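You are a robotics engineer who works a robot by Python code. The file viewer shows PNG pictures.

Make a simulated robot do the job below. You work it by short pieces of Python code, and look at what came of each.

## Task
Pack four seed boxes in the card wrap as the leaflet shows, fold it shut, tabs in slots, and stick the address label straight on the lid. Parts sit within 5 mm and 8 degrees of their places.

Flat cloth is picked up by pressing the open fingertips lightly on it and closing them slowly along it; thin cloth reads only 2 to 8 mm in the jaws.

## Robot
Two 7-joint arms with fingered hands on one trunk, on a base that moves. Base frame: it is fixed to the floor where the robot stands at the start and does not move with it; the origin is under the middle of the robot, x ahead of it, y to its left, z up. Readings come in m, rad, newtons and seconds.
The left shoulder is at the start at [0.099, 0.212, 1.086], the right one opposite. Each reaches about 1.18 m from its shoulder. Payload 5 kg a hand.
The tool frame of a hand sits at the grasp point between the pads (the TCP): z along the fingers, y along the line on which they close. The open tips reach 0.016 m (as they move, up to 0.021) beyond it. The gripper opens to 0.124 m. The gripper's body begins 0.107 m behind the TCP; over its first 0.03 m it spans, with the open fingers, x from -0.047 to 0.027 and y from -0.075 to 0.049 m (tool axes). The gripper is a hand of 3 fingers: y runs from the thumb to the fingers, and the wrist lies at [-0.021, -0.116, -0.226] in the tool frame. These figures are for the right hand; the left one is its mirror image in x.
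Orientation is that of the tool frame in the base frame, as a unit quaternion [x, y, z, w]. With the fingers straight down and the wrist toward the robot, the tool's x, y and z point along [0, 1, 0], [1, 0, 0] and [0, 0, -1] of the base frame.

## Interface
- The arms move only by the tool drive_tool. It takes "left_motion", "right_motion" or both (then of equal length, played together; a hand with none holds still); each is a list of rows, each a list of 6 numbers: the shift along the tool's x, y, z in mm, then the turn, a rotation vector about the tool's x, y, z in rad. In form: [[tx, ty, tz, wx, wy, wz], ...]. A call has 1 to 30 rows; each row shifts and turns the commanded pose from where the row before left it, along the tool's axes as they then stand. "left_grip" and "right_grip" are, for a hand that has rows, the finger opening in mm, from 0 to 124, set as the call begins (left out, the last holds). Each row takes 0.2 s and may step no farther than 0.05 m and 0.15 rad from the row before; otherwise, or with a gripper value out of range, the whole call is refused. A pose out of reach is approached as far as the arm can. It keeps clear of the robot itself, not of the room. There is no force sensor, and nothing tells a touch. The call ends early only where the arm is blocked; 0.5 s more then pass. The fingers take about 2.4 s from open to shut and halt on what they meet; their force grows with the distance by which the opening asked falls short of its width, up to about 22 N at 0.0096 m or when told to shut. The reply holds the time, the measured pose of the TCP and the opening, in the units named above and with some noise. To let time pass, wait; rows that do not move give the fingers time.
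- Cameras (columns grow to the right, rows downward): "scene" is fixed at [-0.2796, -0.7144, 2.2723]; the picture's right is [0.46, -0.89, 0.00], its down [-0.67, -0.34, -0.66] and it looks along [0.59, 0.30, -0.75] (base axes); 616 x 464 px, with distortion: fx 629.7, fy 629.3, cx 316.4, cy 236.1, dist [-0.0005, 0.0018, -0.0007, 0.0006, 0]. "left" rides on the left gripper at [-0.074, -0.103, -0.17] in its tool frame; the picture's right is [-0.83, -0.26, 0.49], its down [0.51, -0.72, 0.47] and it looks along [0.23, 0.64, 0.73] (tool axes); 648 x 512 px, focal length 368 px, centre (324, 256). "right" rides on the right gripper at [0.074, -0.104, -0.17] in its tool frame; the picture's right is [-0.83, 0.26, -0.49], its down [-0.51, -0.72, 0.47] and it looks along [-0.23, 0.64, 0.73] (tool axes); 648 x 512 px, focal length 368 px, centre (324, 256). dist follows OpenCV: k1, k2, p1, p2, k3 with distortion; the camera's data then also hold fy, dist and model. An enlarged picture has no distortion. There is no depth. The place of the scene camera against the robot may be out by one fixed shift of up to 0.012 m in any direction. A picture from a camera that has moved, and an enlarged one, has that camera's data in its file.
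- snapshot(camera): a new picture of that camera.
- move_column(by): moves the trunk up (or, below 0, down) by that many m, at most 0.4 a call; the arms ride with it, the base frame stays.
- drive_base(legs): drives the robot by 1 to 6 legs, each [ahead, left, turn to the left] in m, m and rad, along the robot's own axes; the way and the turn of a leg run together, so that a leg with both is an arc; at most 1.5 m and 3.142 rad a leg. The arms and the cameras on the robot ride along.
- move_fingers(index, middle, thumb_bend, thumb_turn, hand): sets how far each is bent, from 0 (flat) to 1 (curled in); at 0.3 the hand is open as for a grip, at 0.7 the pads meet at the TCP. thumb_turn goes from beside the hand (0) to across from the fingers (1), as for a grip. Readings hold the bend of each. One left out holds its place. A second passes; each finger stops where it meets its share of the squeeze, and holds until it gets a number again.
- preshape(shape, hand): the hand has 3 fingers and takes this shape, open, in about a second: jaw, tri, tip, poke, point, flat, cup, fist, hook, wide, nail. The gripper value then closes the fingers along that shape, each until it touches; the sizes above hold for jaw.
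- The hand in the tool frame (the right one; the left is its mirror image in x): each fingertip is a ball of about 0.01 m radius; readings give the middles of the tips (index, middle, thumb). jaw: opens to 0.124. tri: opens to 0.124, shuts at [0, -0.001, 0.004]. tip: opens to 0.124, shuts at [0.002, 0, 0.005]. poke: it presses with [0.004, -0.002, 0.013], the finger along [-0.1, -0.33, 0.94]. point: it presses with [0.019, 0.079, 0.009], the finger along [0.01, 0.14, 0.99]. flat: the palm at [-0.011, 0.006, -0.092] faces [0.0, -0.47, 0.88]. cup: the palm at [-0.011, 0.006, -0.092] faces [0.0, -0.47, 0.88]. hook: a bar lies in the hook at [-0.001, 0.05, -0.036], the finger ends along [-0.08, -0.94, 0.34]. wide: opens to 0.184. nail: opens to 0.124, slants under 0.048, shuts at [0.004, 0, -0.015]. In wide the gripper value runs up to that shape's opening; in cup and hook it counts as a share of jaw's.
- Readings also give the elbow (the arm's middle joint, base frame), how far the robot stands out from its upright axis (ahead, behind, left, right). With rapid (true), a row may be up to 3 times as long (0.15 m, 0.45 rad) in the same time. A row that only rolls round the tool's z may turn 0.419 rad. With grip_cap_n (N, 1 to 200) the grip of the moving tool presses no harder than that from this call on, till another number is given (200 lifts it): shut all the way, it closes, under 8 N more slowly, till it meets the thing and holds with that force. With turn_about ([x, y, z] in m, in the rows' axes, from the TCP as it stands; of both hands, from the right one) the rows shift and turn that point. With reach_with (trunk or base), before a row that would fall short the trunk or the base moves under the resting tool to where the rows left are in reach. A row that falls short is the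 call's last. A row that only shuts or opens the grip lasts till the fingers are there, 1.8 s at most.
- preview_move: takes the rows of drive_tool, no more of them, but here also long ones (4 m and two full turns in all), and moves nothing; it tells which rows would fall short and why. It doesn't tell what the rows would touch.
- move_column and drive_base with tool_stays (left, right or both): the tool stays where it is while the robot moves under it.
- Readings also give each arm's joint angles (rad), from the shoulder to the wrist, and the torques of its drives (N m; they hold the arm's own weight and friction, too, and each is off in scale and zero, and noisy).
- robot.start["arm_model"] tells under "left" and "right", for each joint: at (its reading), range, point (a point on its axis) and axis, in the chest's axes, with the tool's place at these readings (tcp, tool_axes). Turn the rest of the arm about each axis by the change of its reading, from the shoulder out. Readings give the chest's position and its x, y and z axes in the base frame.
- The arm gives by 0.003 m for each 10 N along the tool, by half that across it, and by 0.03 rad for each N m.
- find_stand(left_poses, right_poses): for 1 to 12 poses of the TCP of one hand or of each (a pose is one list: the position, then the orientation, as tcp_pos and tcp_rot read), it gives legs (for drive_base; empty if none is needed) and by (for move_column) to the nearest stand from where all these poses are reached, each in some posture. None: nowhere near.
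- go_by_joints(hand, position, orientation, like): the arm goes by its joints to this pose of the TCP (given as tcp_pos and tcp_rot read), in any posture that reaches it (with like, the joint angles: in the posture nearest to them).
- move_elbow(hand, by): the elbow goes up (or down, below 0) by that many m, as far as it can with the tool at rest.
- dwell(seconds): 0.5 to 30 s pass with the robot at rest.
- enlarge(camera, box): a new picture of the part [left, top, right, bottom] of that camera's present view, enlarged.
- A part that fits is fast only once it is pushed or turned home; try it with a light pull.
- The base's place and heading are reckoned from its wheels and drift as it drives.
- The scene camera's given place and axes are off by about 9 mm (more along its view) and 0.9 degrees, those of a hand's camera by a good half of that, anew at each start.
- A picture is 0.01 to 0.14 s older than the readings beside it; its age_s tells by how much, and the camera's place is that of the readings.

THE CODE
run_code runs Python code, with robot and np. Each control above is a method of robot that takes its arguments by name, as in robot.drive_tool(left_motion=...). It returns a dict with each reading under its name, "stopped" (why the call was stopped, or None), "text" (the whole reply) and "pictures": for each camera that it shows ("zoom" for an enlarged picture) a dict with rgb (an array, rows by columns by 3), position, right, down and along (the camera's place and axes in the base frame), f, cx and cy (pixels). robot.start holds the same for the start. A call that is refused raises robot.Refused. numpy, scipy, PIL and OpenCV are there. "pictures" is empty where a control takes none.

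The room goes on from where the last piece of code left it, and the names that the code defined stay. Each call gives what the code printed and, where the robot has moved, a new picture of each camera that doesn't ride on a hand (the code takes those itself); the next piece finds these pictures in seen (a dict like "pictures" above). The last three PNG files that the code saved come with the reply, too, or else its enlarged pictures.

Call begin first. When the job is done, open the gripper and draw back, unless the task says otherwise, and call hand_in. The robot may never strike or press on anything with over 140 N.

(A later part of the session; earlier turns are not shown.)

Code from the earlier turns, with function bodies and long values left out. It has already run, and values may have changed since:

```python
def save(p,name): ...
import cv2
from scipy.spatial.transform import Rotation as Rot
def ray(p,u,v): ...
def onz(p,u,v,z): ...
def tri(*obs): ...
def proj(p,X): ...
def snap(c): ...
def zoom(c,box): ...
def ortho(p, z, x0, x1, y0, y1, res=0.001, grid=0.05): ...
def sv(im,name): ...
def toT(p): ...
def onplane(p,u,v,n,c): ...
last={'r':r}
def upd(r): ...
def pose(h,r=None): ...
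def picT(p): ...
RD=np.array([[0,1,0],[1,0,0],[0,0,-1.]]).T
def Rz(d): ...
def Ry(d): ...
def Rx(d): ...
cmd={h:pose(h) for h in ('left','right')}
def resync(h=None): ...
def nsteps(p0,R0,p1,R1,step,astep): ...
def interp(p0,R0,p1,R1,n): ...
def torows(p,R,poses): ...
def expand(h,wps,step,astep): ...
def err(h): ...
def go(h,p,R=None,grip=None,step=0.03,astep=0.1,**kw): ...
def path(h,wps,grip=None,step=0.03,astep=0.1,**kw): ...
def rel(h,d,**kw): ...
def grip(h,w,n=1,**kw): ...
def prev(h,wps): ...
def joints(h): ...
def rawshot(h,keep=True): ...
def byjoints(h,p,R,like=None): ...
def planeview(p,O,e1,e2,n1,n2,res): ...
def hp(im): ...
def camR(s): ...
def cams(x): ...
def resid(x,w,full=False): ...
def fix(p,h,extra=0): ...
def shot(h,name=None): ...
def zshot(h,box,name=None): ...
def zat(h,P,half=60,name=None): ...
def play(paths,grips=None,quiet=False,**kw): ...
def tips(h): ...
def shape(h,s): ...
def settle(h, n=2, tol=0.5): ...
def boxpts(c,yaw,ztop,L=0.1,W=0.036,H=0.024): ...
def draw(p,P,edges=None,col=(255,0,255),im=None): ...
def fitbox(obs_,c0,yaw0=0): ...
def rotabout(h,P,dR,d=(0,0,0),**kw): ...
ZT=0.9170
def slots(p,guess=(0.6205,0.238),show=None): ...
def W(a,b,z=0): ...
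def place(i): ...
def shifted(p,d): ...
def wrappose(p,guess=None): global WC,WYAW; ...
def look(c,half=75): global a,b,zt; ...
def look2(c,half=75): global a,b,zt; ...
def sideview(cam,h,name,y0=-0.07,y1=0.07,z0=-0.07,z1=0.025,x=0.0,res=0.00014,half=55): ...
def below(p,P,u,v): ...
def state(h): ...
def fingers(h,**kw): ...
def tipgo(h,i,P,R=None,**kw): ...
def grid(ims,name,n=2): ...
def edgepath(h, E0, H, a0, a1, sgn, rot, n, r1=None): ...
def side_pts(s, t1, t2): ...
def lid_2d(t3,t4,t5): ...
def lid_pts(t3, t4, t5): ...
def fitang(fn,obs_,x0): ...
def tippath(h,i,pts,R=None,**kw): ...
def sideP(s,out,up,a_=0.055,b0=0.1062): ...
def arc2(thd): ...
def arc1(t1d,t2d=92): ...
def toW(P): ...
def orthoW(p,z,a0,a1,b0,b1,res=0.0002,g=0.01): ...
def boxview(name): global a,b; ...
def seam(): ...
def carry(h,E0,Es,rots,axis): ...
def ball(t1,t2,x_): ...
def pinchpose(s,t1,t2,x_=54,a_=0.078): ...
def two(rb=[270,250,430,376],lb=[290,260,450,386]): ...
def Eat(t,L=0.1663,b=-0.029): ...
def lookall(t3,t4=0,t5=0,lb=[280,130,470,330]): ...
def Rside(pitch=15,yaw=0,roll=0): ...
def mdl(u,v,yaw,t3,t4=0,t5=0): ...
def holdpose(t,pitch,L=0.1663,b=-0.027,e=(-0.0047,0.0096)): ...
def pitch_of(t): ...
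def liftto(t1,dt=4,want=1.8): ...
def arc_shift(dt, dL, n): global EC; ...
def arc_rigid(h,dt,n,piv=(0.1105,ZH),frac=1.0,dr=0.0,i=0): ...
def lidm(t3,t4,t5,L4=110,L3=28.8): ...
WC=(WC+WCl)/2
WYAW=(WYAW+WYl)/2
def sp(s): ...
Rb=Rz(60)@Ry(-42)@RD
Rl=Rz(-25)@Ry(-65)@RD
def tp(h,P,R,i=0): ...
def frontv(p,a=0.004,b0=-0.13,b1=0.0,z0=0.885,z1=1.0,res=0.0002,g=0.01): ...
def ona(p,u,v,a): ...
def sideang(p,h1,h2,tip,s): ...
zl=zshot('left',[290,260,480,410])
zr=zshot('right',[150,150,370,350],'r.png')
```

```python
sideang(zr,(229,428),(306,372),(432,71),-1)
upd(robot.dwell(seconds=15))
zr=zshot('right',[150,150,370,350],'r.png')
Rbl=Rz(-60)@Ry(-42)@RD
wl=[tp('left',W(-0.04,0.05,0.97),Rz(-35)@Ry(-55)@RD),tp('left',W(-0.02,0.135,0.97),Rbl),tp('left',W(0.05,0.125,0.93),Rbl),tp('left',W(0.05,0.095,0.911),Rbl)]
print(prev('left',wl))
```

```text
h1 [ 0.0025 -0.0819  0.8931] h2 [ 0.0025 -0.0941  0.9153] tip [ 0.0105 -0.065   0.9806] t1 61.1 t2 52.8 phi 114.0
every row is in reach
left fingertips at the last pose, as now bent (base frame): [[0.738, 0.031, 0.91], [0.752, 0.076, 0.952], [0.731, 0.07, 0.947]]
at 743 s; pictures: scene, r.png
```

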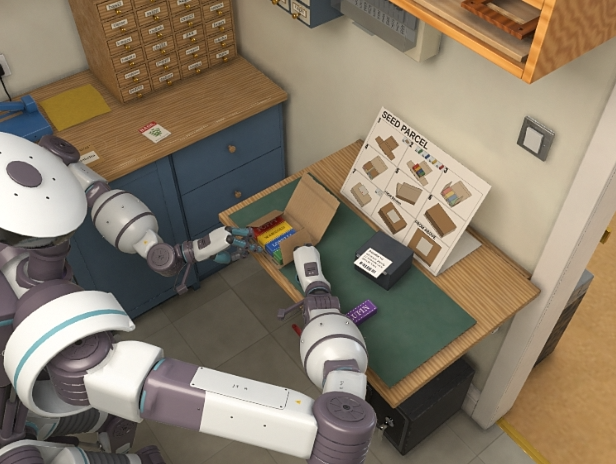

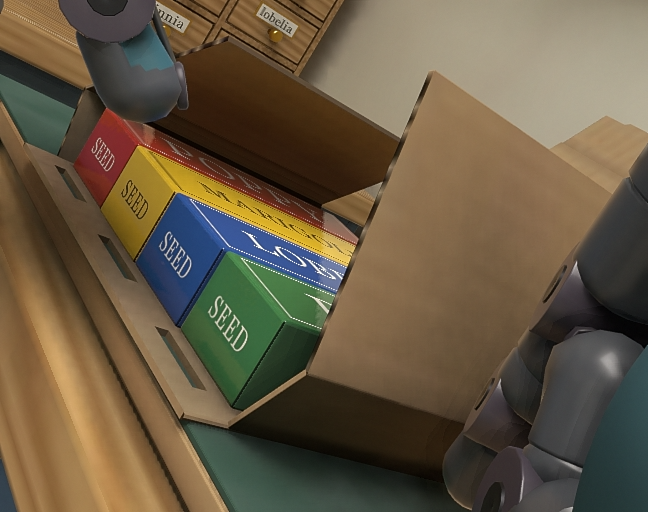

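```python
path('left',wl[:2],step=0.02); joints('left')
path('left',[tp('left',W(0.05,0.125,0.93),Rbl),tp('left',W(0.05,0.109,0.913),Rbl)],step=0.008); joints('left'); print(toW(tips('left')[0]))
Rr=Rz(25)@Ry(-65)@RD
wr=[tp('right',W(0.03,-0.135,0.93),Rb),tp('right',W(-0.03,-0.13,0.97),Rb),tp('right',W(-0.04,-0.04,0.97),Rz(35)@Ry(-55)@RD),tp('right',W(-0.035,0.012,0.948),Rr)]
print(prev('right',wr))
path('right',wr,step=0.02); joints('right'); print(toW(tips('right')[0]))
pl=shot('left','l.png'); pr=shot('right','r.png')
```

```text
left at [0.5919 0.3755 0.9706] err [-0.5 -3.2 -1.7] [ 0.  -0.3 -0.1] w 0.0
left [0.607, 1.103, -0.346, 2.049, -0.986, 0.553, 2.044] elbow [0.0999 0.7983 1.045 ]
left at [0.663  0.3515 0.9153] err [ 0.2 -2.4 -0. ] [ 0.  -0.4  0.1] w 0.0
left [0.778, 0.929, -0.501, 1.843, -1.066, 0.611, 2.0] elbow [0.157  0.7523 0.9871]
[0.0502 0.1066 0.913 ]
every row is in reach
right fingertips at the last pose, as now bent (base frame): [[0.631, -0.006, 0.949], [0.573, -0.025, 0.97], [0.579, -0.004, 0.966]]
right at [0.5762 0.2495 0.9507] err [0.  5.1 2. ] [ 0.1  0.2 -0.3] w 0.0002
right [1.6, 0.616, -1.997, 2.215, 2.19, 1.435, -1.248] elbow [ 0.4201 -0.2874  1.086 ]
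[-0.0348  0.0171  0.95  ]
at 754 s; pictures: scene, l.png, r.png
```

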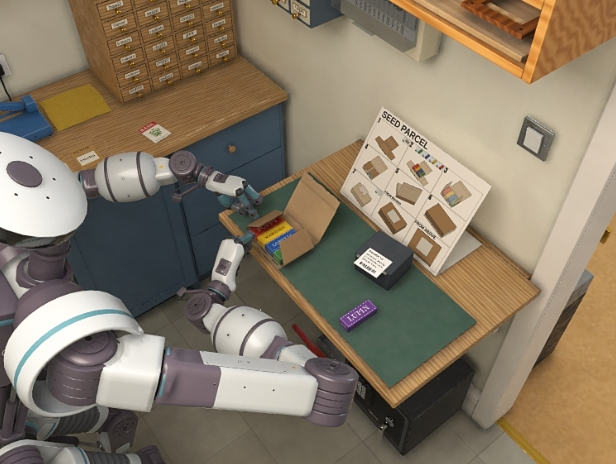

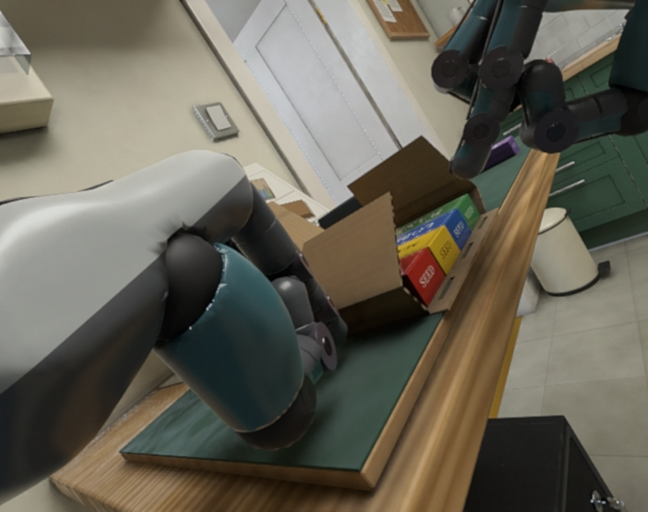

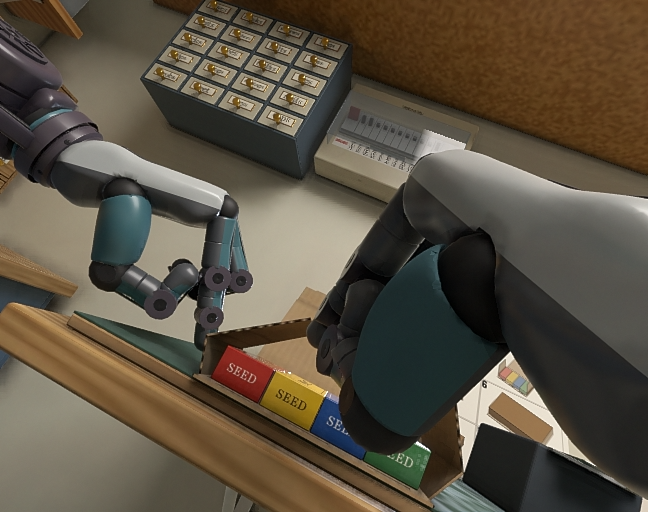

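```python
upd(robot.move_elbow(hand='left',by=0.12)); joints('left'); print(err('left'))
rel('left',[0,-0.002,0],step=0.001); print(toW(tips('left')[0]))
zr=zshot('right',[170,270,380,436]); sv(frontv(zr,b0=0.0,b1=0.13),'r0.png')
path('right',[tp('right',W(0.018,0.010,0.944),Rr),tp('right',W(0.019,0.036,0.944),Rr),tp('right',W(0.021,0.052,0.948),Rr)],step=0.003); print(toW(tips('right')[0]))
zr=zshot('right',[190,250,430,440]); sv(frontv(zr,b0=0.0,b1=0.13),'r.png'); zl=zshot('left',[290,130,510,350],'l.png')
```

```text
left [1.196, 1.138, -1.114, 1.843, -0.408, 0.389, 1.506] elbow [0.1988 0.8004 1.1042]
(array([-0.0051, -2.3689,  0.1891]), array([ 0.0452, -0.3786,  0.0858]))
left at [0.6624 0.3506 0.9136] err [-0.4 -1.3 -1.7] [ 0.  -0.4  0.1] w 0.0
[0.0496 0.1057 0.9113]
right at [0.6316 0.2874 0.948 ] err [ 0.1  2.1 -0.7] [ 0.1  0.1 -0.3] w 0.0002
[0.0212 0.0541 0.9473]
at 764 s; pictures: scene, r0.png, r.png, l.png
```

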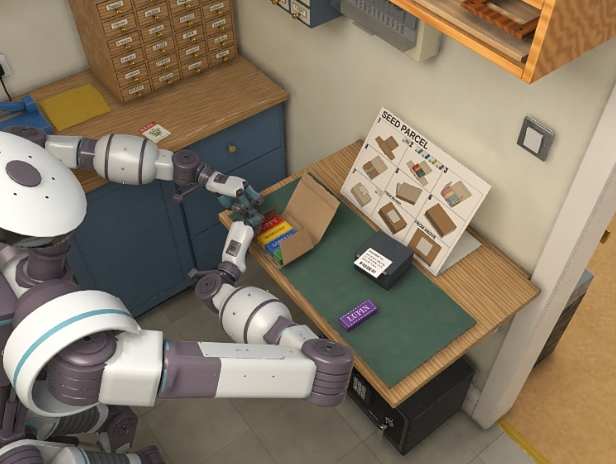

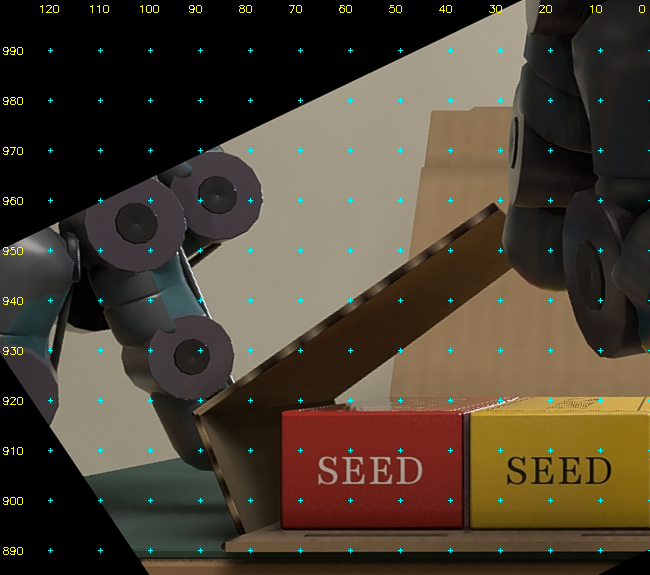

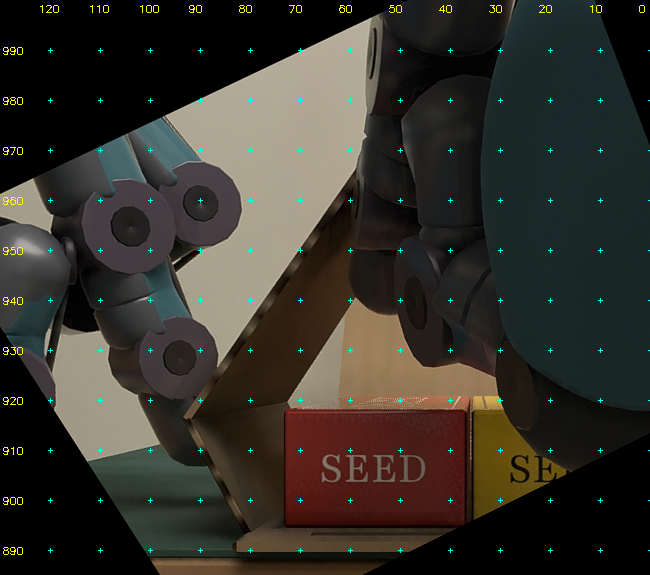

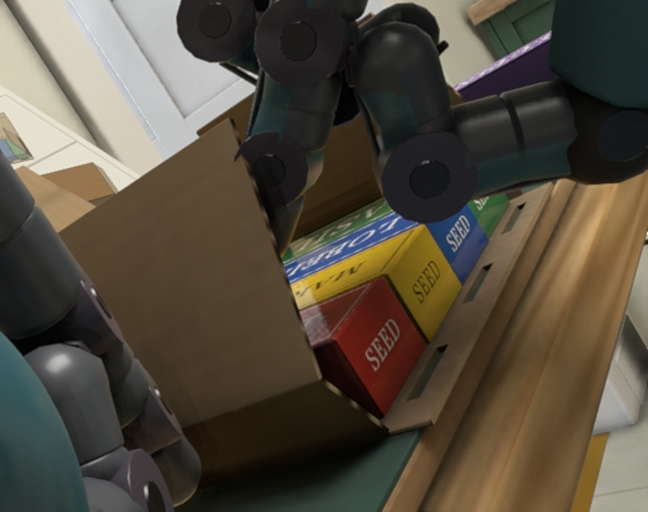

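```python
path('right',[tp('right',W(0.022,0.063,0.953),Rr),tp('right',W(0.024,0.0745,0.956),Rr)],step=0.002); print(toW(tips('right')[0]))
zr=zshot('right',[200,250,450,448]); sv(frontv(zr,b0=0.0,b1=0.13),'r0.png')
path('right',[tp('right',W(0.021,0.05,0.950),Rr),tp('right',W(0.016,0.025,0.946),Rr),tp('right',W(0.008,0.012,0.946),Rr),tp('right',W(-0.03,0.010,0.946),Rr)],step=0.004)
zr=zshot('right',[170,260,390,436]); sv(frontv(zr,b0=0.0,b1=0.13),'r.png')
```

```text
right at [0.6354 0.3121 0.9571] err [1.2 4.3 0.4] [ 0.1  0.1 -0.3] w 0.0002
[0.0255 0.0793 0.9553]
right at [0.5822 0.2464 0.9471] err [ 1.2  4.5 -0.7] [ 0.1  0.1 -0.3] w 0.0002
at 774 s; pictures: scene, r0.png, r.png
```

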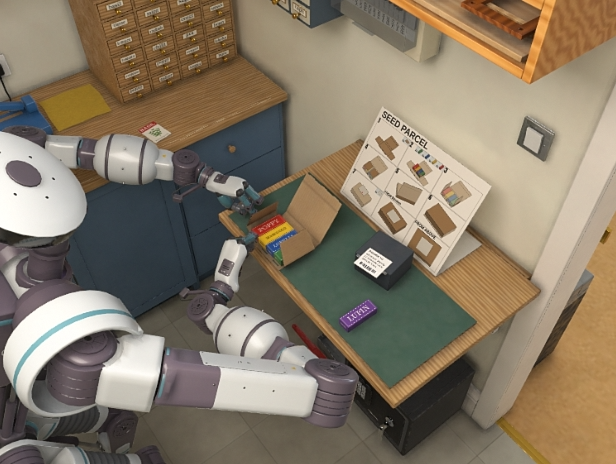

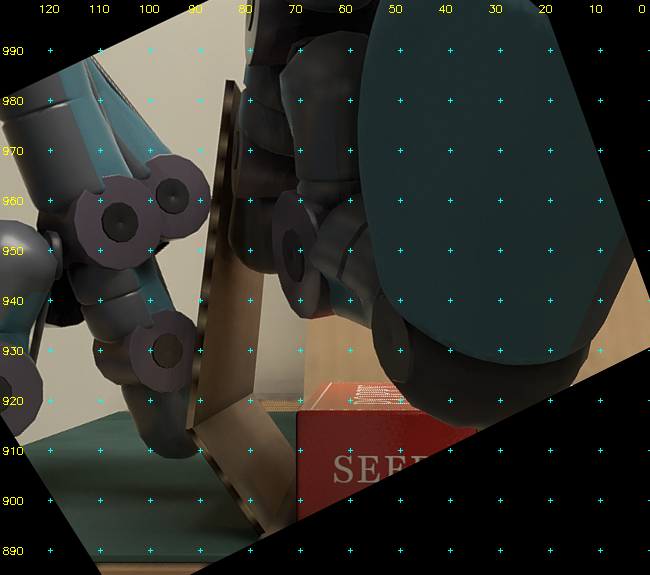

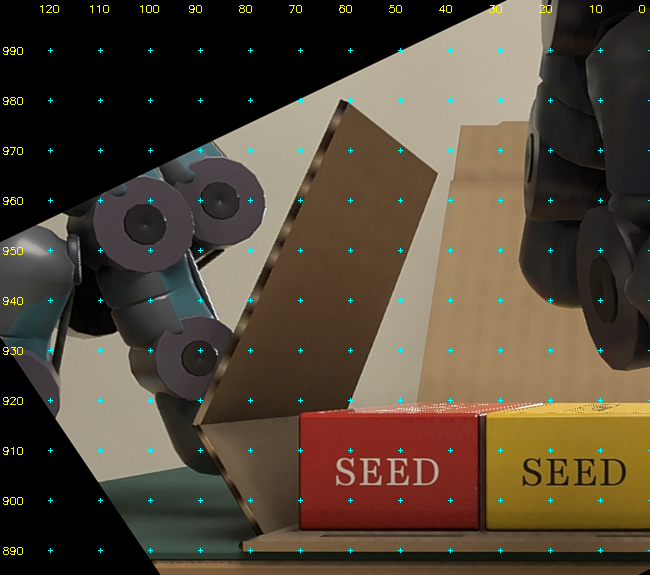

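```python
WC=W(0,-0.003,0)
wr=[tp('right',W(-0.04,-0.04,0.97),Rz(35)@Ry(-55)@RD),tp('right',W(-0.03,-0.135,0.97),Rb),tp('right',W(0.05,-0.135,0.935),Rb)]
path('right',wr,step=0.02,quiet=True)
path('right',[tp('right',W(0.05,-0.112,0.9115),Rb)],step=0.005); print(toW(tips('right')[0]),toW(tips('left')[0]))
def both(dl,dr,n):
    pl_,Rl_=cmd['left']; pr_,Rr_=cmd['right']
    return play({'left':[(pl_+np.array(dl)*k/n,Rl_) for k in range(1,n+1)],'right':[(pr_+np.array(dr)*k/n,Rr_) for k in range(1,n+1)]},quiet=True)
bl=toW(tips('left')[0])[1]; br=toW(tips('right')[0])[1]
both([0,0.092-bl,0],[0,-0.092-br,0],10); print(toW(tips('right')[0]),toW(tips('left')[0])); state('left'); state('right')
zr=zshot('right',[130,130,390,360],'r.png'); zl=zshot('left',[280,130,530,360],'l.png')
```

```text
right at [0.6664 0.1216 0.9132] err [ 0.1  2.5 -0.8] [ 0.2  0.2 -0.1] w 0.0002
[ 0.0502 -0.1095  0.9107] [0.05   0.1093 0.9114]
[ 0.0489 -0.0925  0.9112] [0.0494 0.0882 0.9133]
[0.663  0.3317 0.9152] e [ 0.2 -2.8 -0.1] tq [35.81, 13.19, 24.58, 8.3, 0.46, 0.58, 0.59] tips [[-5.6, 2.3, 4.6], [13.3, -4.2, -56.3], [-7.5, -4.2, -50.5]]
[0.666  0.1389 0.9142] e [-0.3  2.3  0.2] tq [31.84, 4.05, 16.67, 3.54, 0.59, 2.13, 0.28] tips [[5.2, 0.2, 4.3], [-13.1, -4.0, -56.6], [9.6, -4.4, -50.4]]
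at 781 s; pictures: scene, r.png, l.png
```

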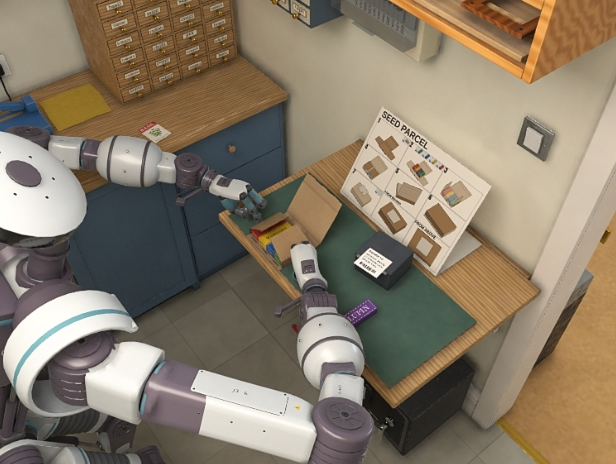

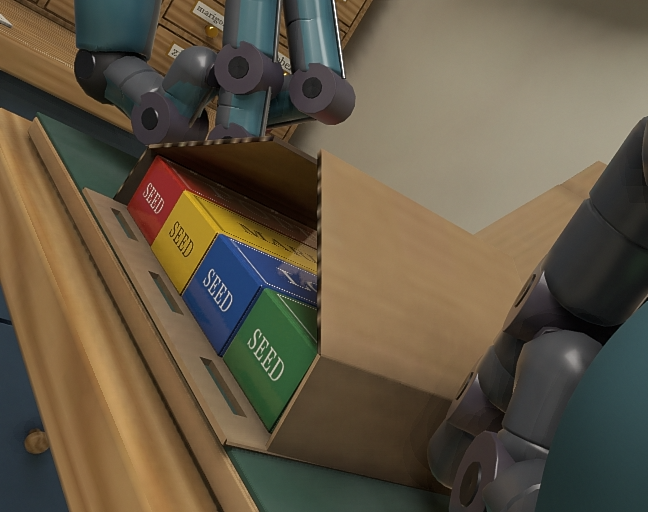

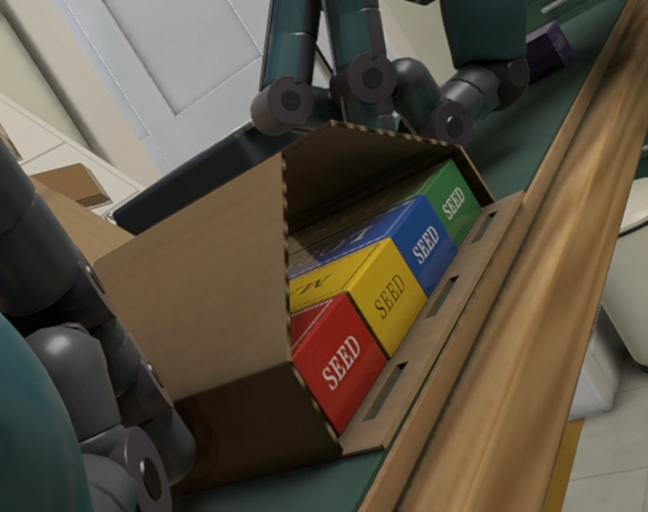

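```python
sideang(zr,(268,449),(320,354),(321,151),-1)
sideang(zl,(340,447),(291,360),(282,152),1)
both([0,-0.003,0],[0,0.004,0],5); print(toW(tips('right')[0]),toW(tips('left')[0])); state('left'); state('right')
zr=zshot('right',[130,130,390,360],'r.png'); zl=zshot('left',[280,130,530,360],'l.png')
```

```text
h1 [ 0.0025 -0.0828  0.8936] h2 [ 0.0025 -0.0805  0.919 ] tip [ 0.0105 -0.0217  0.9554] t1 95.2 t2 53.0 phi 148.2
h1 [0.0025 0.0823 0.8951] h2 [0.0025 0.0801 0.9185] tip [0.0105 0.0193 0.9569] t1 95.4 t2 52.4 phi 147.8
[ 0.0491 -0.0872  0.9117] [0.047  0.0894 0.9124]
[0.6628 0.3281 0.916 ] e [ 0.  -3.5  0.7] tq [36.87, 11.83, 23.32, 10.09, 0.4, 0.77, 0.61] tips [[-5.1, -2.7, 2.3], [13.3, -4.2, -56.3], [-7.5, -4.2, -50.5]]
[0.6661 0.1442 0.9148] e [-0.2  3.7  0.8] tq [31.81, 2.58, 16.5, 5.32, 0.55, 2.14, 0.42] tips [[5.2, 0.2, 4.3], [-13.1, -4.0, -56.6], [9.6, -4.4, -50.4]]
at 783 s; pictures: scene, r.png, l.png
```

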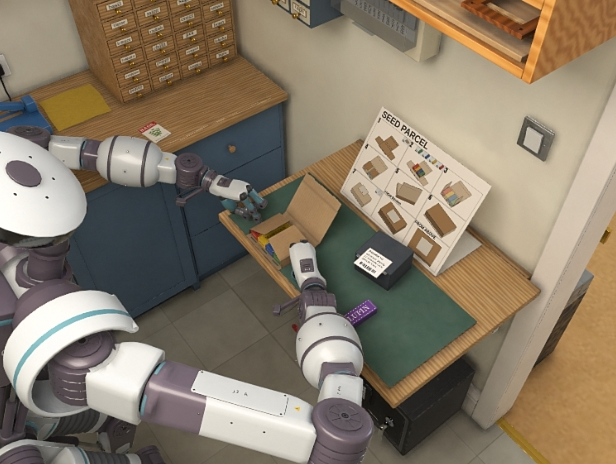

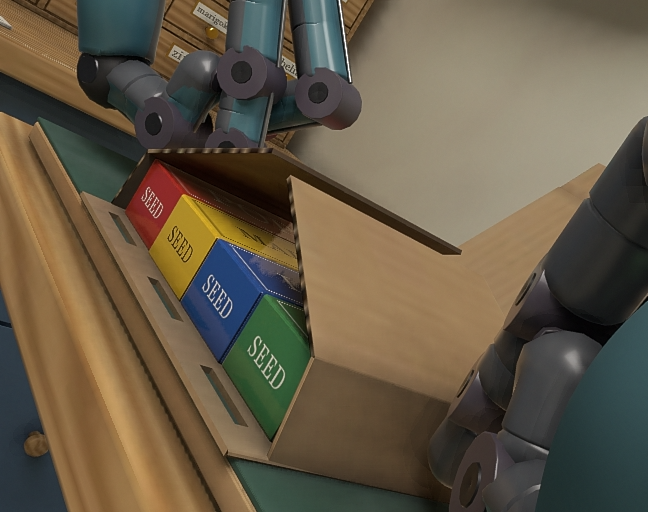

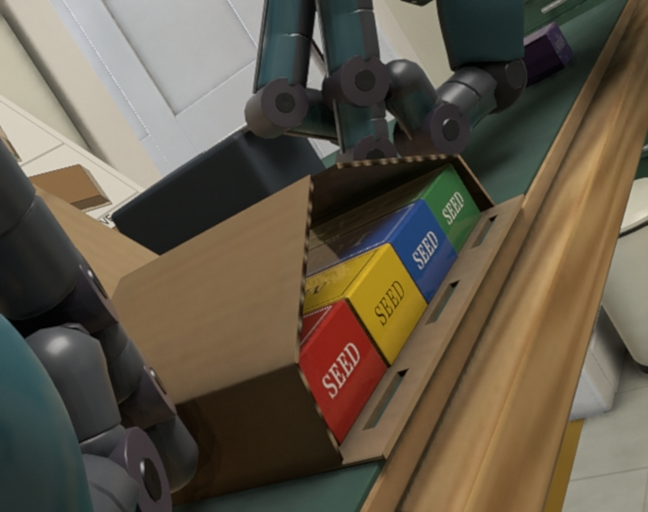

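```python
sideang(zr,(269,459),(314,358),(290,177),-1)
sideang(zl,(342,459),(300,364),(310,175),1)
both([0,0.025,0],[0,-0.025,0],12)
both([0,0.02,0.05],[0,-0.02,0.05],5)
path('right',[([0.65,0.06,1.07],Rz(50)@RD)],step=0.025)
path('left',[([0.64,0.41,1.07],Rz(-50)@RD)],step=0.025)
zl=zat('left',W(0.05,0,0.92),110,'zl.png'); zr=zat('right',W(0.05,0,0.92),130,'zr.png')
wrappose(zl,(WC[0],WC[1])); WCl,WYl=WC.copy(),WYAW
wrappose(zr,(WC[0],WC[1]))
sv(orthoW(zr,ZT,-0.02,0.13,-0.09,0.09,res=0.00025),'o.png')
WC=(WC+WCl)/2; WYAW=(WYAW+WYl)/2; ax=Rz(WYAW)@np.array([0,-1,0.])
```

```text
h1 [ 0.0025 -0.0792  0.8941] h2 [ 0.0025 -0.0735  0.9191] tip [ 0.0105 -0.0083  0.946 ] t1 102.9 t2 54.7 phi 157.6
h1 [0.0025 0.0843 0.8948] h2 [0.0025 0.0782 0.9179] tip [0.0105 0.0128 0.9481] t1 105.0 t2 50.2 phi 155.2
right at [0.6491 0.0621 1.0705] err [-0.9  2.1  0.5] [ 0.2 -0.1 -0.4] w 0.0002
left at [0.6387 0.4041 1.0717] err [-1.3 -5.9  1.7] [-0.1 -0.1 -0.1] w 0.0
wrap [0.6147 0.2371 0.    ] 0.4546364309587148
wrap [0.614  0.2378 0.    ] 0.4156269019586848
at 792 s; pictures: scene, zl.png, zr.png, o.png
```

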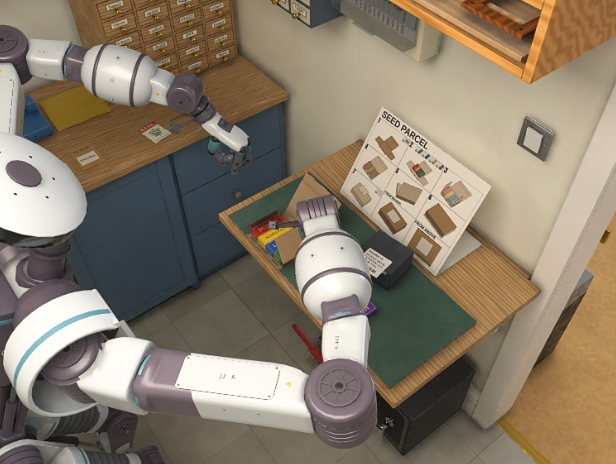

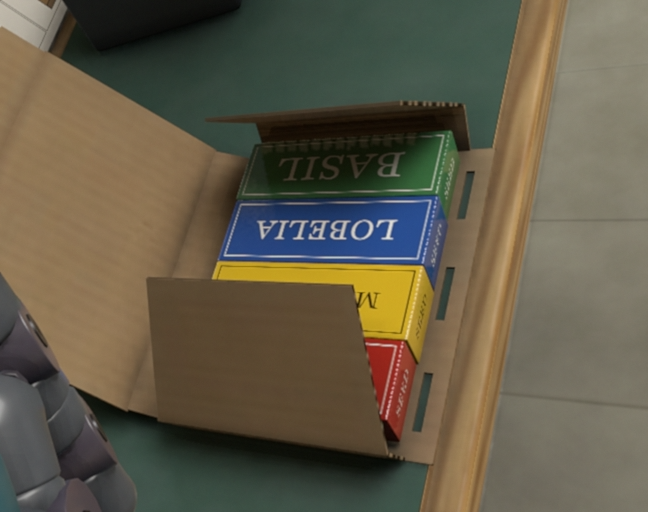

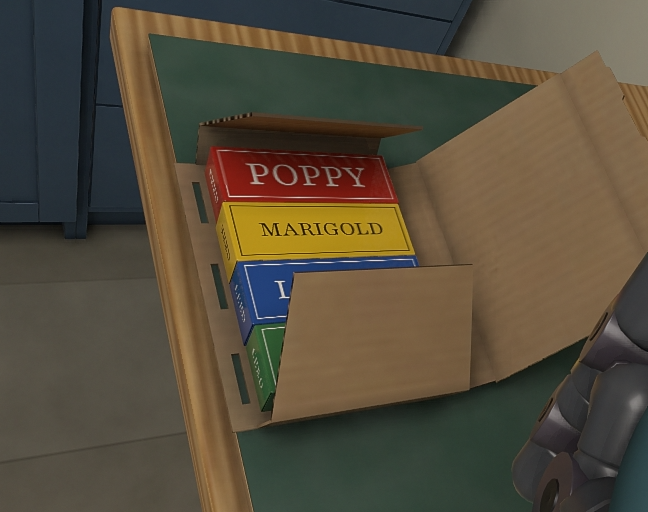

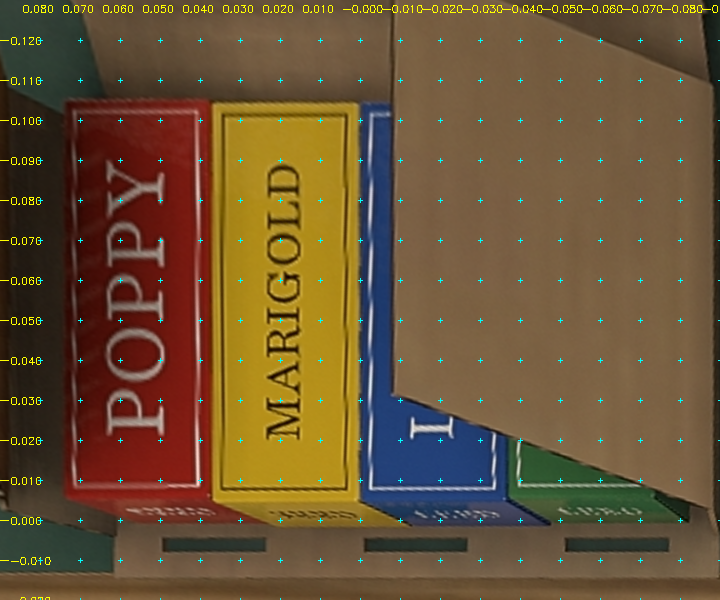

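```python
obR=[(zl,2,(465,104)),(zl,4,(402,101)),(zl,5,(206,121)),(zr,4,(294,272)),(zr,5,(472,265)),(zr,2,(273,420)),(zr,3,(470,389))]
obL=[(zl,4,(352,285)),(zl,5,(147,277)),(zl,2,(390,457)),(zl,3,(159,421)),(zr,2,(198,123)),(zr,4,(249,113)),(zr,5,(422,128))]
aR=fitang(sp(-1),obR,[70,60]); aL=fitang(sp(1),obL,[70,60])
print(toW(sp(-1)(*aR)[4]),toW(sp(1)(*aL)[4]))
ob=[(zr,6,(597,51)),(zr,4,(558,73)),(zr,2,(417,162)),(zr,3,(498,381)),(zl,3,(218,153)),(zl,2,(128,411)),(zl,5,(51,52))]
al=fitang(lidm,ob,[27,23,2]); print(lid_2d(*al))
def Rspan(pitch,roll=0):
    c,s=np.cos(np.radians(pitch)),np.sin(np.radians(pitch))
    z=np.array([s,0,-c]); y=np.array([0,1.,0]); x=np.cross(y,z)
    return Rz(WYAW)@Rx(roll)@np.array([x,y,z]).T
for pt in (35,50,60):
    print(pt,prev('right',[(W(-0.03,-0.03,1.03),Rspan(pt)),(W(0.02,0,0.99),Rspan(pt)),(W(0.02,0,0.935),Rspan(pt))]))
Rs=Rside(20)
print(prev('left',[([0.74,0.42,1.02],Rz(-70)@Ry(-45)@RD),tp('left',W(0.215,0.12,0.965),Rs),tp('left',W(0.215,0.066,0.955),Rs),tp('left',W(0.13,0.066,1.0),Rs),tp('left',W(0.05,0.066,0.99),Rs),tp('left',W(0.02,0.066,0.932),Rs)]))
```

```text
angles [72.0143 58.0892] res mm [-0.6 -1.  -0.9  0.8 -1.  -0.5  0.4  0.1  0.7 -0.5 -0.3  0.7  0.5 -0.2]
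angles [69.8864 58.1519] res mm [ 0.1  0.5 -0.4  0.5 -1.7 -0.3 -1.4 -0.1  1.2 -0.7  1.9  0.5  0.9 -0.1]
[ 0.0105 -0.0423  0.9737] [0.0105 0.0452 0.975 ]
angles [19.3897 37.6064 -2.2723] res mm [-0.3  0.1 -0.3 -0.1  0.4  1.  -0.1  1.3 -2.  -0.5 -1.2  0.6 -1.5 -0.7]
[[0.1105 0.8925]
 [0.1377 0.9021]
 [0.1976 0.9943]
 [0.2135 1.0168]]
35 every row is in reach
right fingertips at the last pose, as now bent (base frame): [[0.677, -0.039, 0.929], [0.655, -0.035, 0.989], [0.643, -0.03, 0.971]]
50 every row is in reach
right fingertips at the last pose, as now bent (base frame): [[0.678, -0.04, 0.929], [0.643, -0.03, 0.981], [0.635, -0.026, 0.96]]
60 every row is in reach
right fingertips at the last pose, as now bent (base frame): [[0.679, -0.04, 0.929], [0.636, -0.027, 0.975], [0.632, -0.025, 0.952]]
every row is in reach
left fingertips at the last pose, as now bent (base frame): [[0.7, 0.012, 0.931], [0.721, 0.071, 0.936], [0.715, 0.06, 0.954]]
at 792 s; pictures: scene
```

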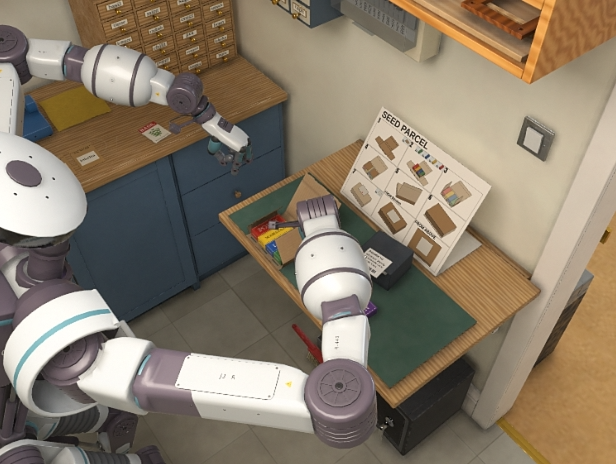

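```python
shape('right','jaw'); grip('right',116,n=6,quiet=True); upd(robot.dwell(seconds=2)); print(last['r']['right_fingertips'])
def spanpose(a,zc,pitch=55,b=0.0):
    T=np.array(last['r']['right_fingertips']); R0=Rspan(pitch); d=R0@(T[0]-T[2]); roll=-np.degrees(np.arctan2(d[2],d[1]))
    R=Rspan(pitch,roll); return W(a,b,zc)-R@(T[0]+T[2])/2,R
p1,R1=spanpose(-0.02,1.03); p2,R2=spanpose(0.022,0.985)
path('right',[([0.60,0.14,1.06],Rz(70)@Ry(-10)@RD),(p1,R1)],step=0.02); joints('right')
path('right',[(p2,R2)],step=0.008); print([toW(t) for t in tips('right')])
zl=zat('left',W(0.03,0,0.95),130,'zl.png'); pr=shot('right','r.png')
```

```text
[[0.0094, 0.0669, 0.0044], [-0.0157, 0.0684, 0.005], [0.0, -0.0688, 0.003]]
right at [0.5941 0.2427 1.0379] err [0.1 4.8 1.9] [ 0.1 -0.1 -0. ] w 0.1133
right [1.932, 0.703, -1.728, 2.354, 0.278, -0.934, 0.248] elbow [ 0.4361 -0.3231  1.2314]
right at [0.6359 0.2433 0.9901] err [-0.   5.1 -0.9] [-0.   0.2  0.1] w 0.1133
[array([0.0207, 0.0743, 0.9839]), array([0.0347, 0.0733, 1.0043]), array([ 0.0242, -0.0629,  0.9841])]
at 802 s; pictures: scene, zl.png, r.png
```

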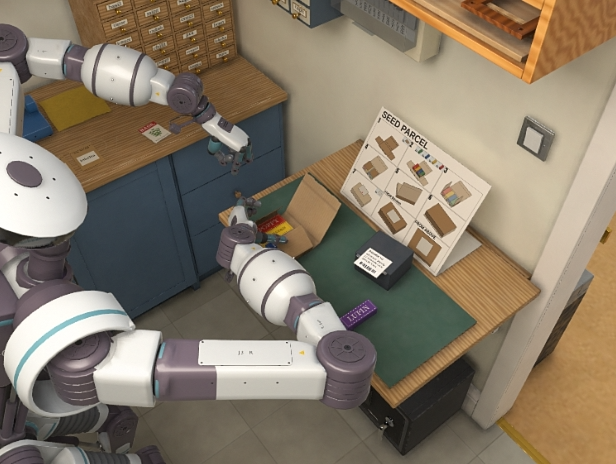

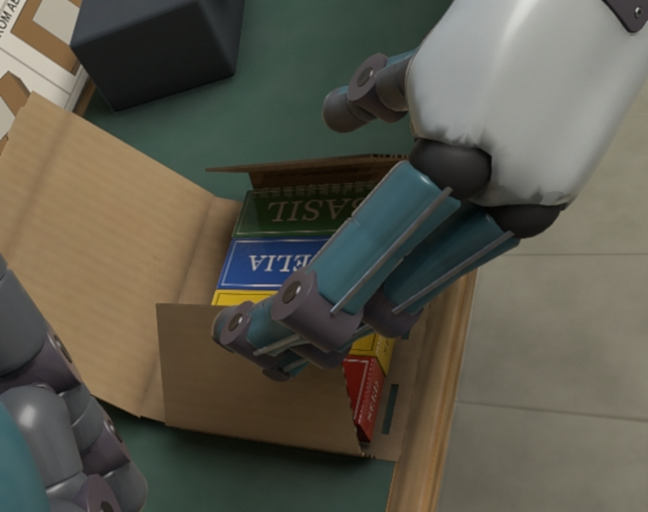

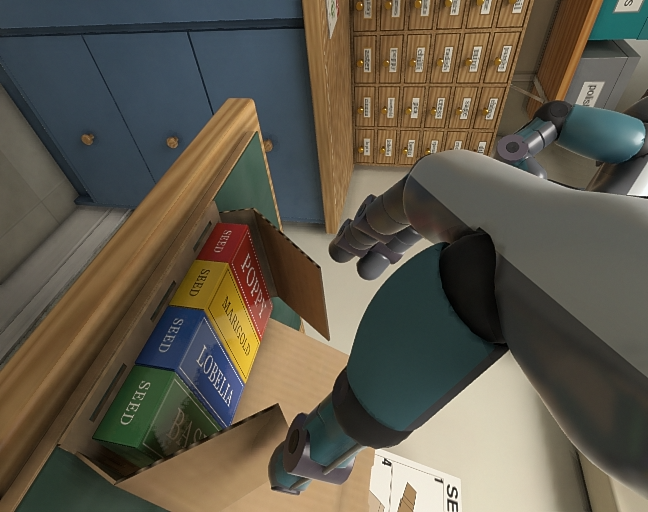

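```python
p,R=spanpose(0.022,0.961,b=-0.004); go('right',p,R,step=0.004,quiet=True)
for w,zc in ((98,0.956),(81,0.951),(62,0.942)):
    p,R=spanpose(0.022,zc,b=-0.004); go('right',p,R,grip=w,step=0.002,quiet=True); print(w,[np.round(toW(t),4) for t in tips('right')])
zl=zat('left',W(0.03,0,0.95),130,'zl.png'); pr=shot('right','r.png')
```

```text
98 [array([0.0204, 0.0501, 0.9538]), array([0.033 , 0.0554, 0.9721]), array([ 0.0241, -0.0462,  0.9536])]
81 [array([0.0208, 0.0446, 0.95  ]), array([0.0323, 0.0451, 0.969 ]), array([ 0.0222, -0.0485,  0.9516])]
62 [array([0.0195, 0.0384, 0.9397]), array([0.0325, 0.037 , 0.9578]), array([ 0.0222, -0.0402,  0.9408])]
at 808 s; pictures: scene, zl.png, r.png
```

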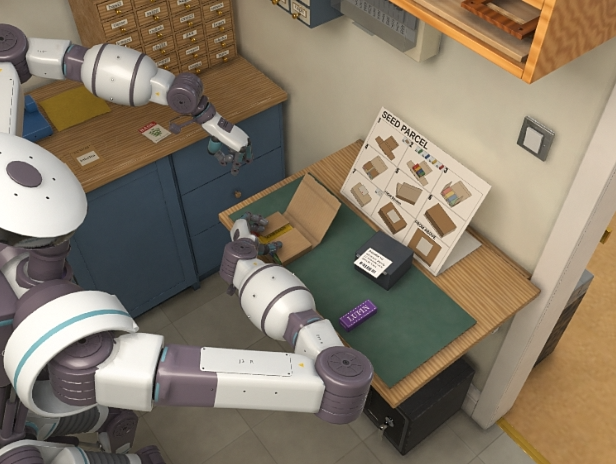

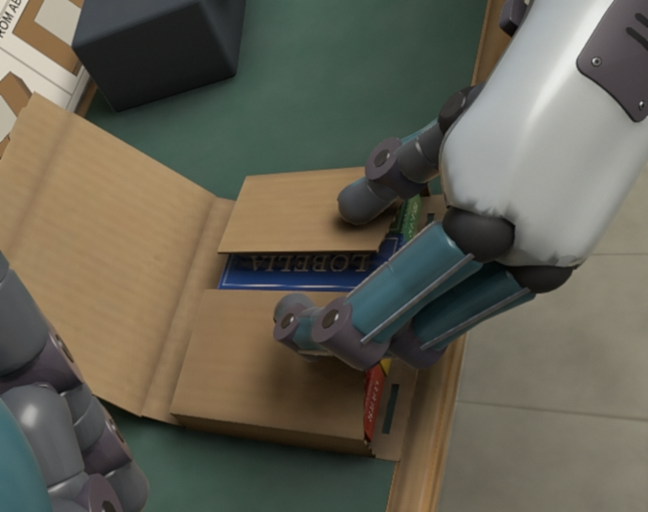

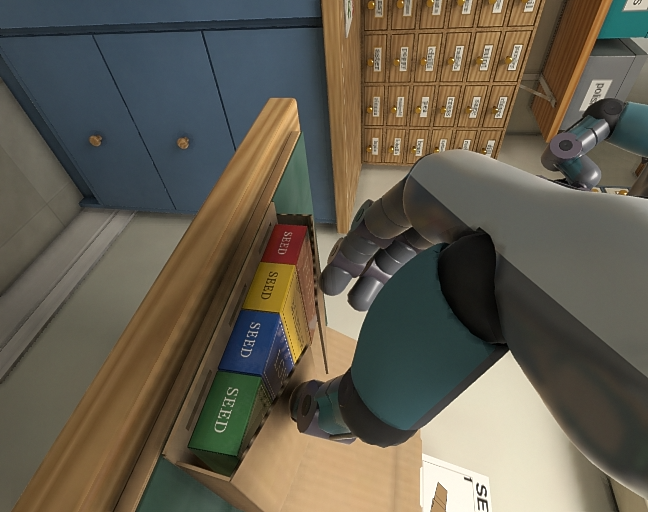

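```python
for w,zc in ((54,0.934),(50,0.929)):
    p,R=spanpose(0.023,zc,b=-0.004); go('right',p,R,grip=w,step=0.0015,quiet=True); print(w,[np.round(toW(t),4) for t in tips('right')])
state('right')
zl=zat('left',W(0.03,0,0.93),110,'zl.png'); pr=shot('right'); 
zr=zshot('right',[120,190,420,510],'r.png'); sv(frontv(zr,b0=-0.1,b1=0.1,z0=0.88,z1=0.95,res=0.00025),'f.png')
```

```text
54 [array([0.0214, 0.0352, 0.9355]), array([0.0348, 0.0351, 0.9542]), array([ 0.0246, -0.0365,  0.9361])]
50 [array([0.0186, 0.0321, 0.9303]), array([0.033 , 0.0343, 0.9496]), array([ 0.0237, -0.0342,  0.9313])]
[0.6347 0.2366 0.936 ] e [-1.7  2.8  1.7] tq [30.79, 2.89, 13.53, 4.24, -0.02, 0.44, 0.35] tips [[8.5, 32.3, 3.7], [-15.3, 36.5, 4.8], [-1.0, -33.5, 3.5]]
at 811 s; pictures: scene, zl.png, r.png, f.png
```

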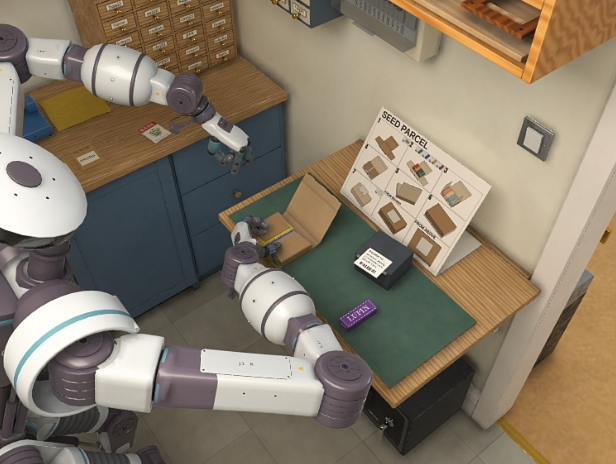

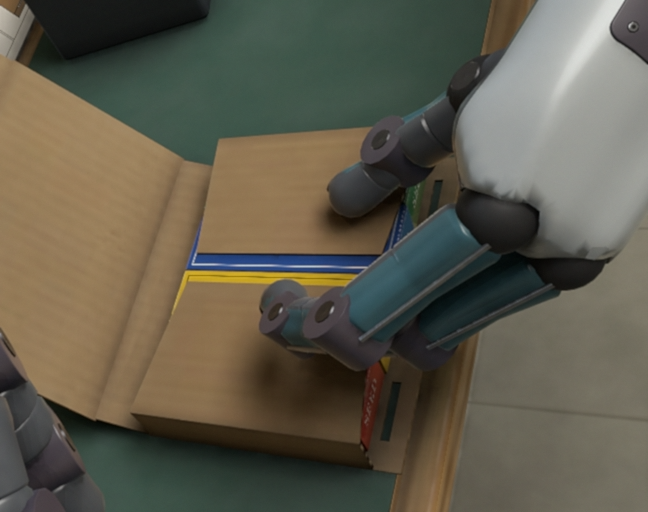

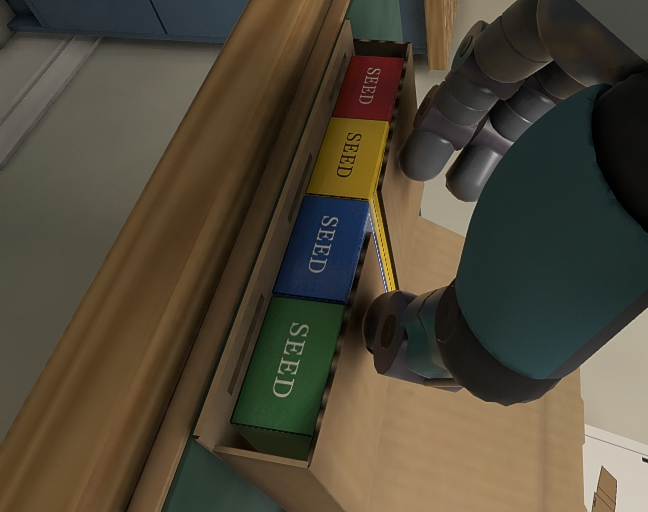

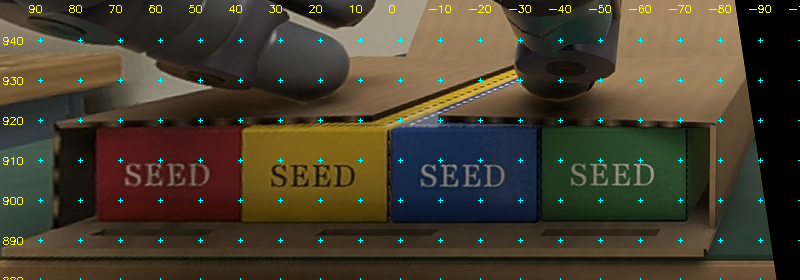

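```python
rel('right',[0.001,0,-0.0015],step=0.001,quiet=True); state('right')
from scipy.spatial.transform import Slerp
Rs=Rz(WYAW)@Rside(20); Rend=Rz(-80)@Ry(-52)@RD
sl=Slerp([0,1],Rot.from_matrix([Rs,Rend]))
def lidball(t3,t4,s=0.088,off=0.0111,b=0.066):
    q=lid_2d(t3,t4,0); ph=np.radians(t3+t4)
    c=q[1]+s*np.array([np.cos(ph),np.sin(ph)])+off*np.array([np.sin(ph),-np.cos(ph)])
    return W(c[0],b,c[1])
def Rsw(ph): return sl(float(np.clip((ph-100)/75,0,1))).as_matrix()
seq=[(19,38),(35,43),(50,48),(58,57),(65,65),(72,72),(80,85),(86,92)]
for t in seq: print(t,toW(lidball(*t)))
wl=[([0.74,0.43,1.03],Rz(-70)@Ry(-45)@RD),tp('left',lidball(19,38,off=0.022,b=0.125),Rs),tp('left',lidball(19,38,off=0.022,b=0.068),Rs)]
print(prev('left',wl+[tp('left',lidball(*t),Rsw(sum(t))) for t in seq]))
wl[0]=([0.74,0.43,1.03],Slerp([0,1],Rot.from_matrix([cmd['left'][1],Rs]))(0.6).as_matrix())
path('left',wl[:2],step=0.02); joints('left'); print(toW(tips('left')[0]))
pl=shot('left','l.png'); ps=zoom('scene',[200,150,400,300]); save(ps,'s.png')
```

```text
[0.6344 0.237  0.936 ] e [-3.   3.2  3.2] tq [28.56, 4.43, 11.27, 2.2, 0.17, 0.09, 0.33] tips [[8.6, 32.7, 5.3], [-15.3, 36.6, 5.1], [-1.2, -33.2, 3.0]]
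(19, 38) [0.195  0.066  0.9696]
(35, 43) [0.1632 0.066  0.9928]
(50, 48) [0.1278 0.066  1.0033]
(58, 57) [0.0986 0.066  1.0014]
(65, 65) [0.0746 0.066  0.9931]
(72, 72) [0.0547 0.066  0.9806]
(80, 85) [0.0334 0.066  0.9544]
(86, 92) [0.0249 0.066  0.9354]
every row is in reach
left fingertips at the last pose, as now bent (base frame): [[0.705, 0.01, 0.935], [0.734, 0.055, 0.968], [0.712, 0.056, 0.963]]
left at [0.8152 0.3626 0.96  ] err [-1.2 -5.8 -1. ] [-0.1 -0.1 -0.1] w 0.0
left [1.719, 0.967, -1.637, 1.47, -0.056, 0.361, 2.723] elbow [0.3185 0.7561 1.1642]
[0.2028 0.1192 0.9627]
at 817 s; pictures: scene, l.png, s.png
```

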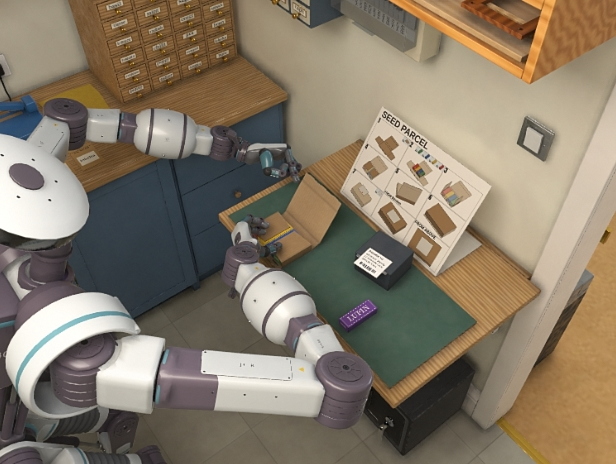

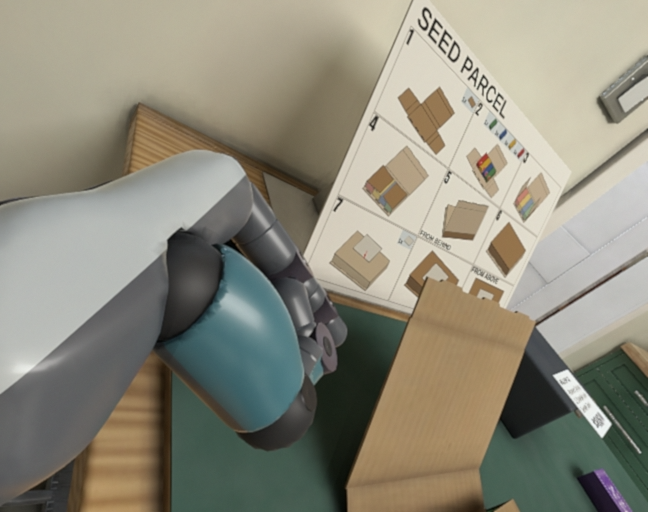

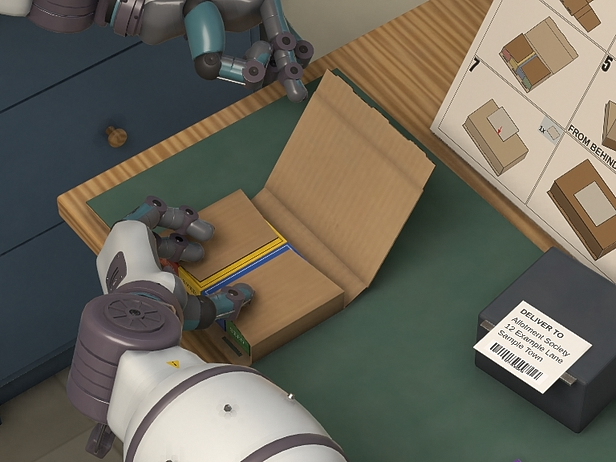

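```python
BB=0.071
path('left',[tp('left',lidball(19,38,off=0.022,b=BB),Rs)],step=0.006); print(toW(tips('left')[0]))
pl=shot('left','l0.png')
def sweep(ts,**kw):
    path('left',[tp('left',lidball(*t,b=BB,**kw),Rsw(sum(t))) for t in ts],step=0.005,astep=0.04); print('tip',toW(tips('left')[0])); state('left'); state('right')
sweep([(19,38),(27,41),(35,43),(43,45),(50,48)])
pl=shot('left','l.png'); ps=zoom('scene',[200,150,400,300]); save(ps,'s.png')
```

```text
left at [0.8155 0.3112 0.9625] err [-1.4 -3.2  1.5] [-0.1 -0.1 -0.1] w 0.0
[0.2027 0.0678 0.9652]
left at [0.739  0.31   1.0012] err [-1.5 -3.8  0.6] [-0.  -0.1  0.1] w 0.0
tip [0.1262 0.0672 1.0039]
[0.739  0.31   1.0012] e [-1.5 -3.8  0.6] tq [46.24, 3.46, 27.0, 4.76, -0.08, 0.92, 0.08] tips [[-4.0, 1.0, 3.2], [13.3, -4.2, -56.3], [-8.6, -4.5, -49.8]]
[0.6348 0.2367 0.9361] e [-2.5  2.8  3.3] tq [29.31, 3.92, 12.18, 2.98, 0.32, 0.21, 0.39] tips [[8.2, 33.9, 4.9], [-15.3, 36.6, 5.1], [-1.1, -34.0, 4.4]]
at 823 s; pictures: scene, l0.png, l.png, s.png
```

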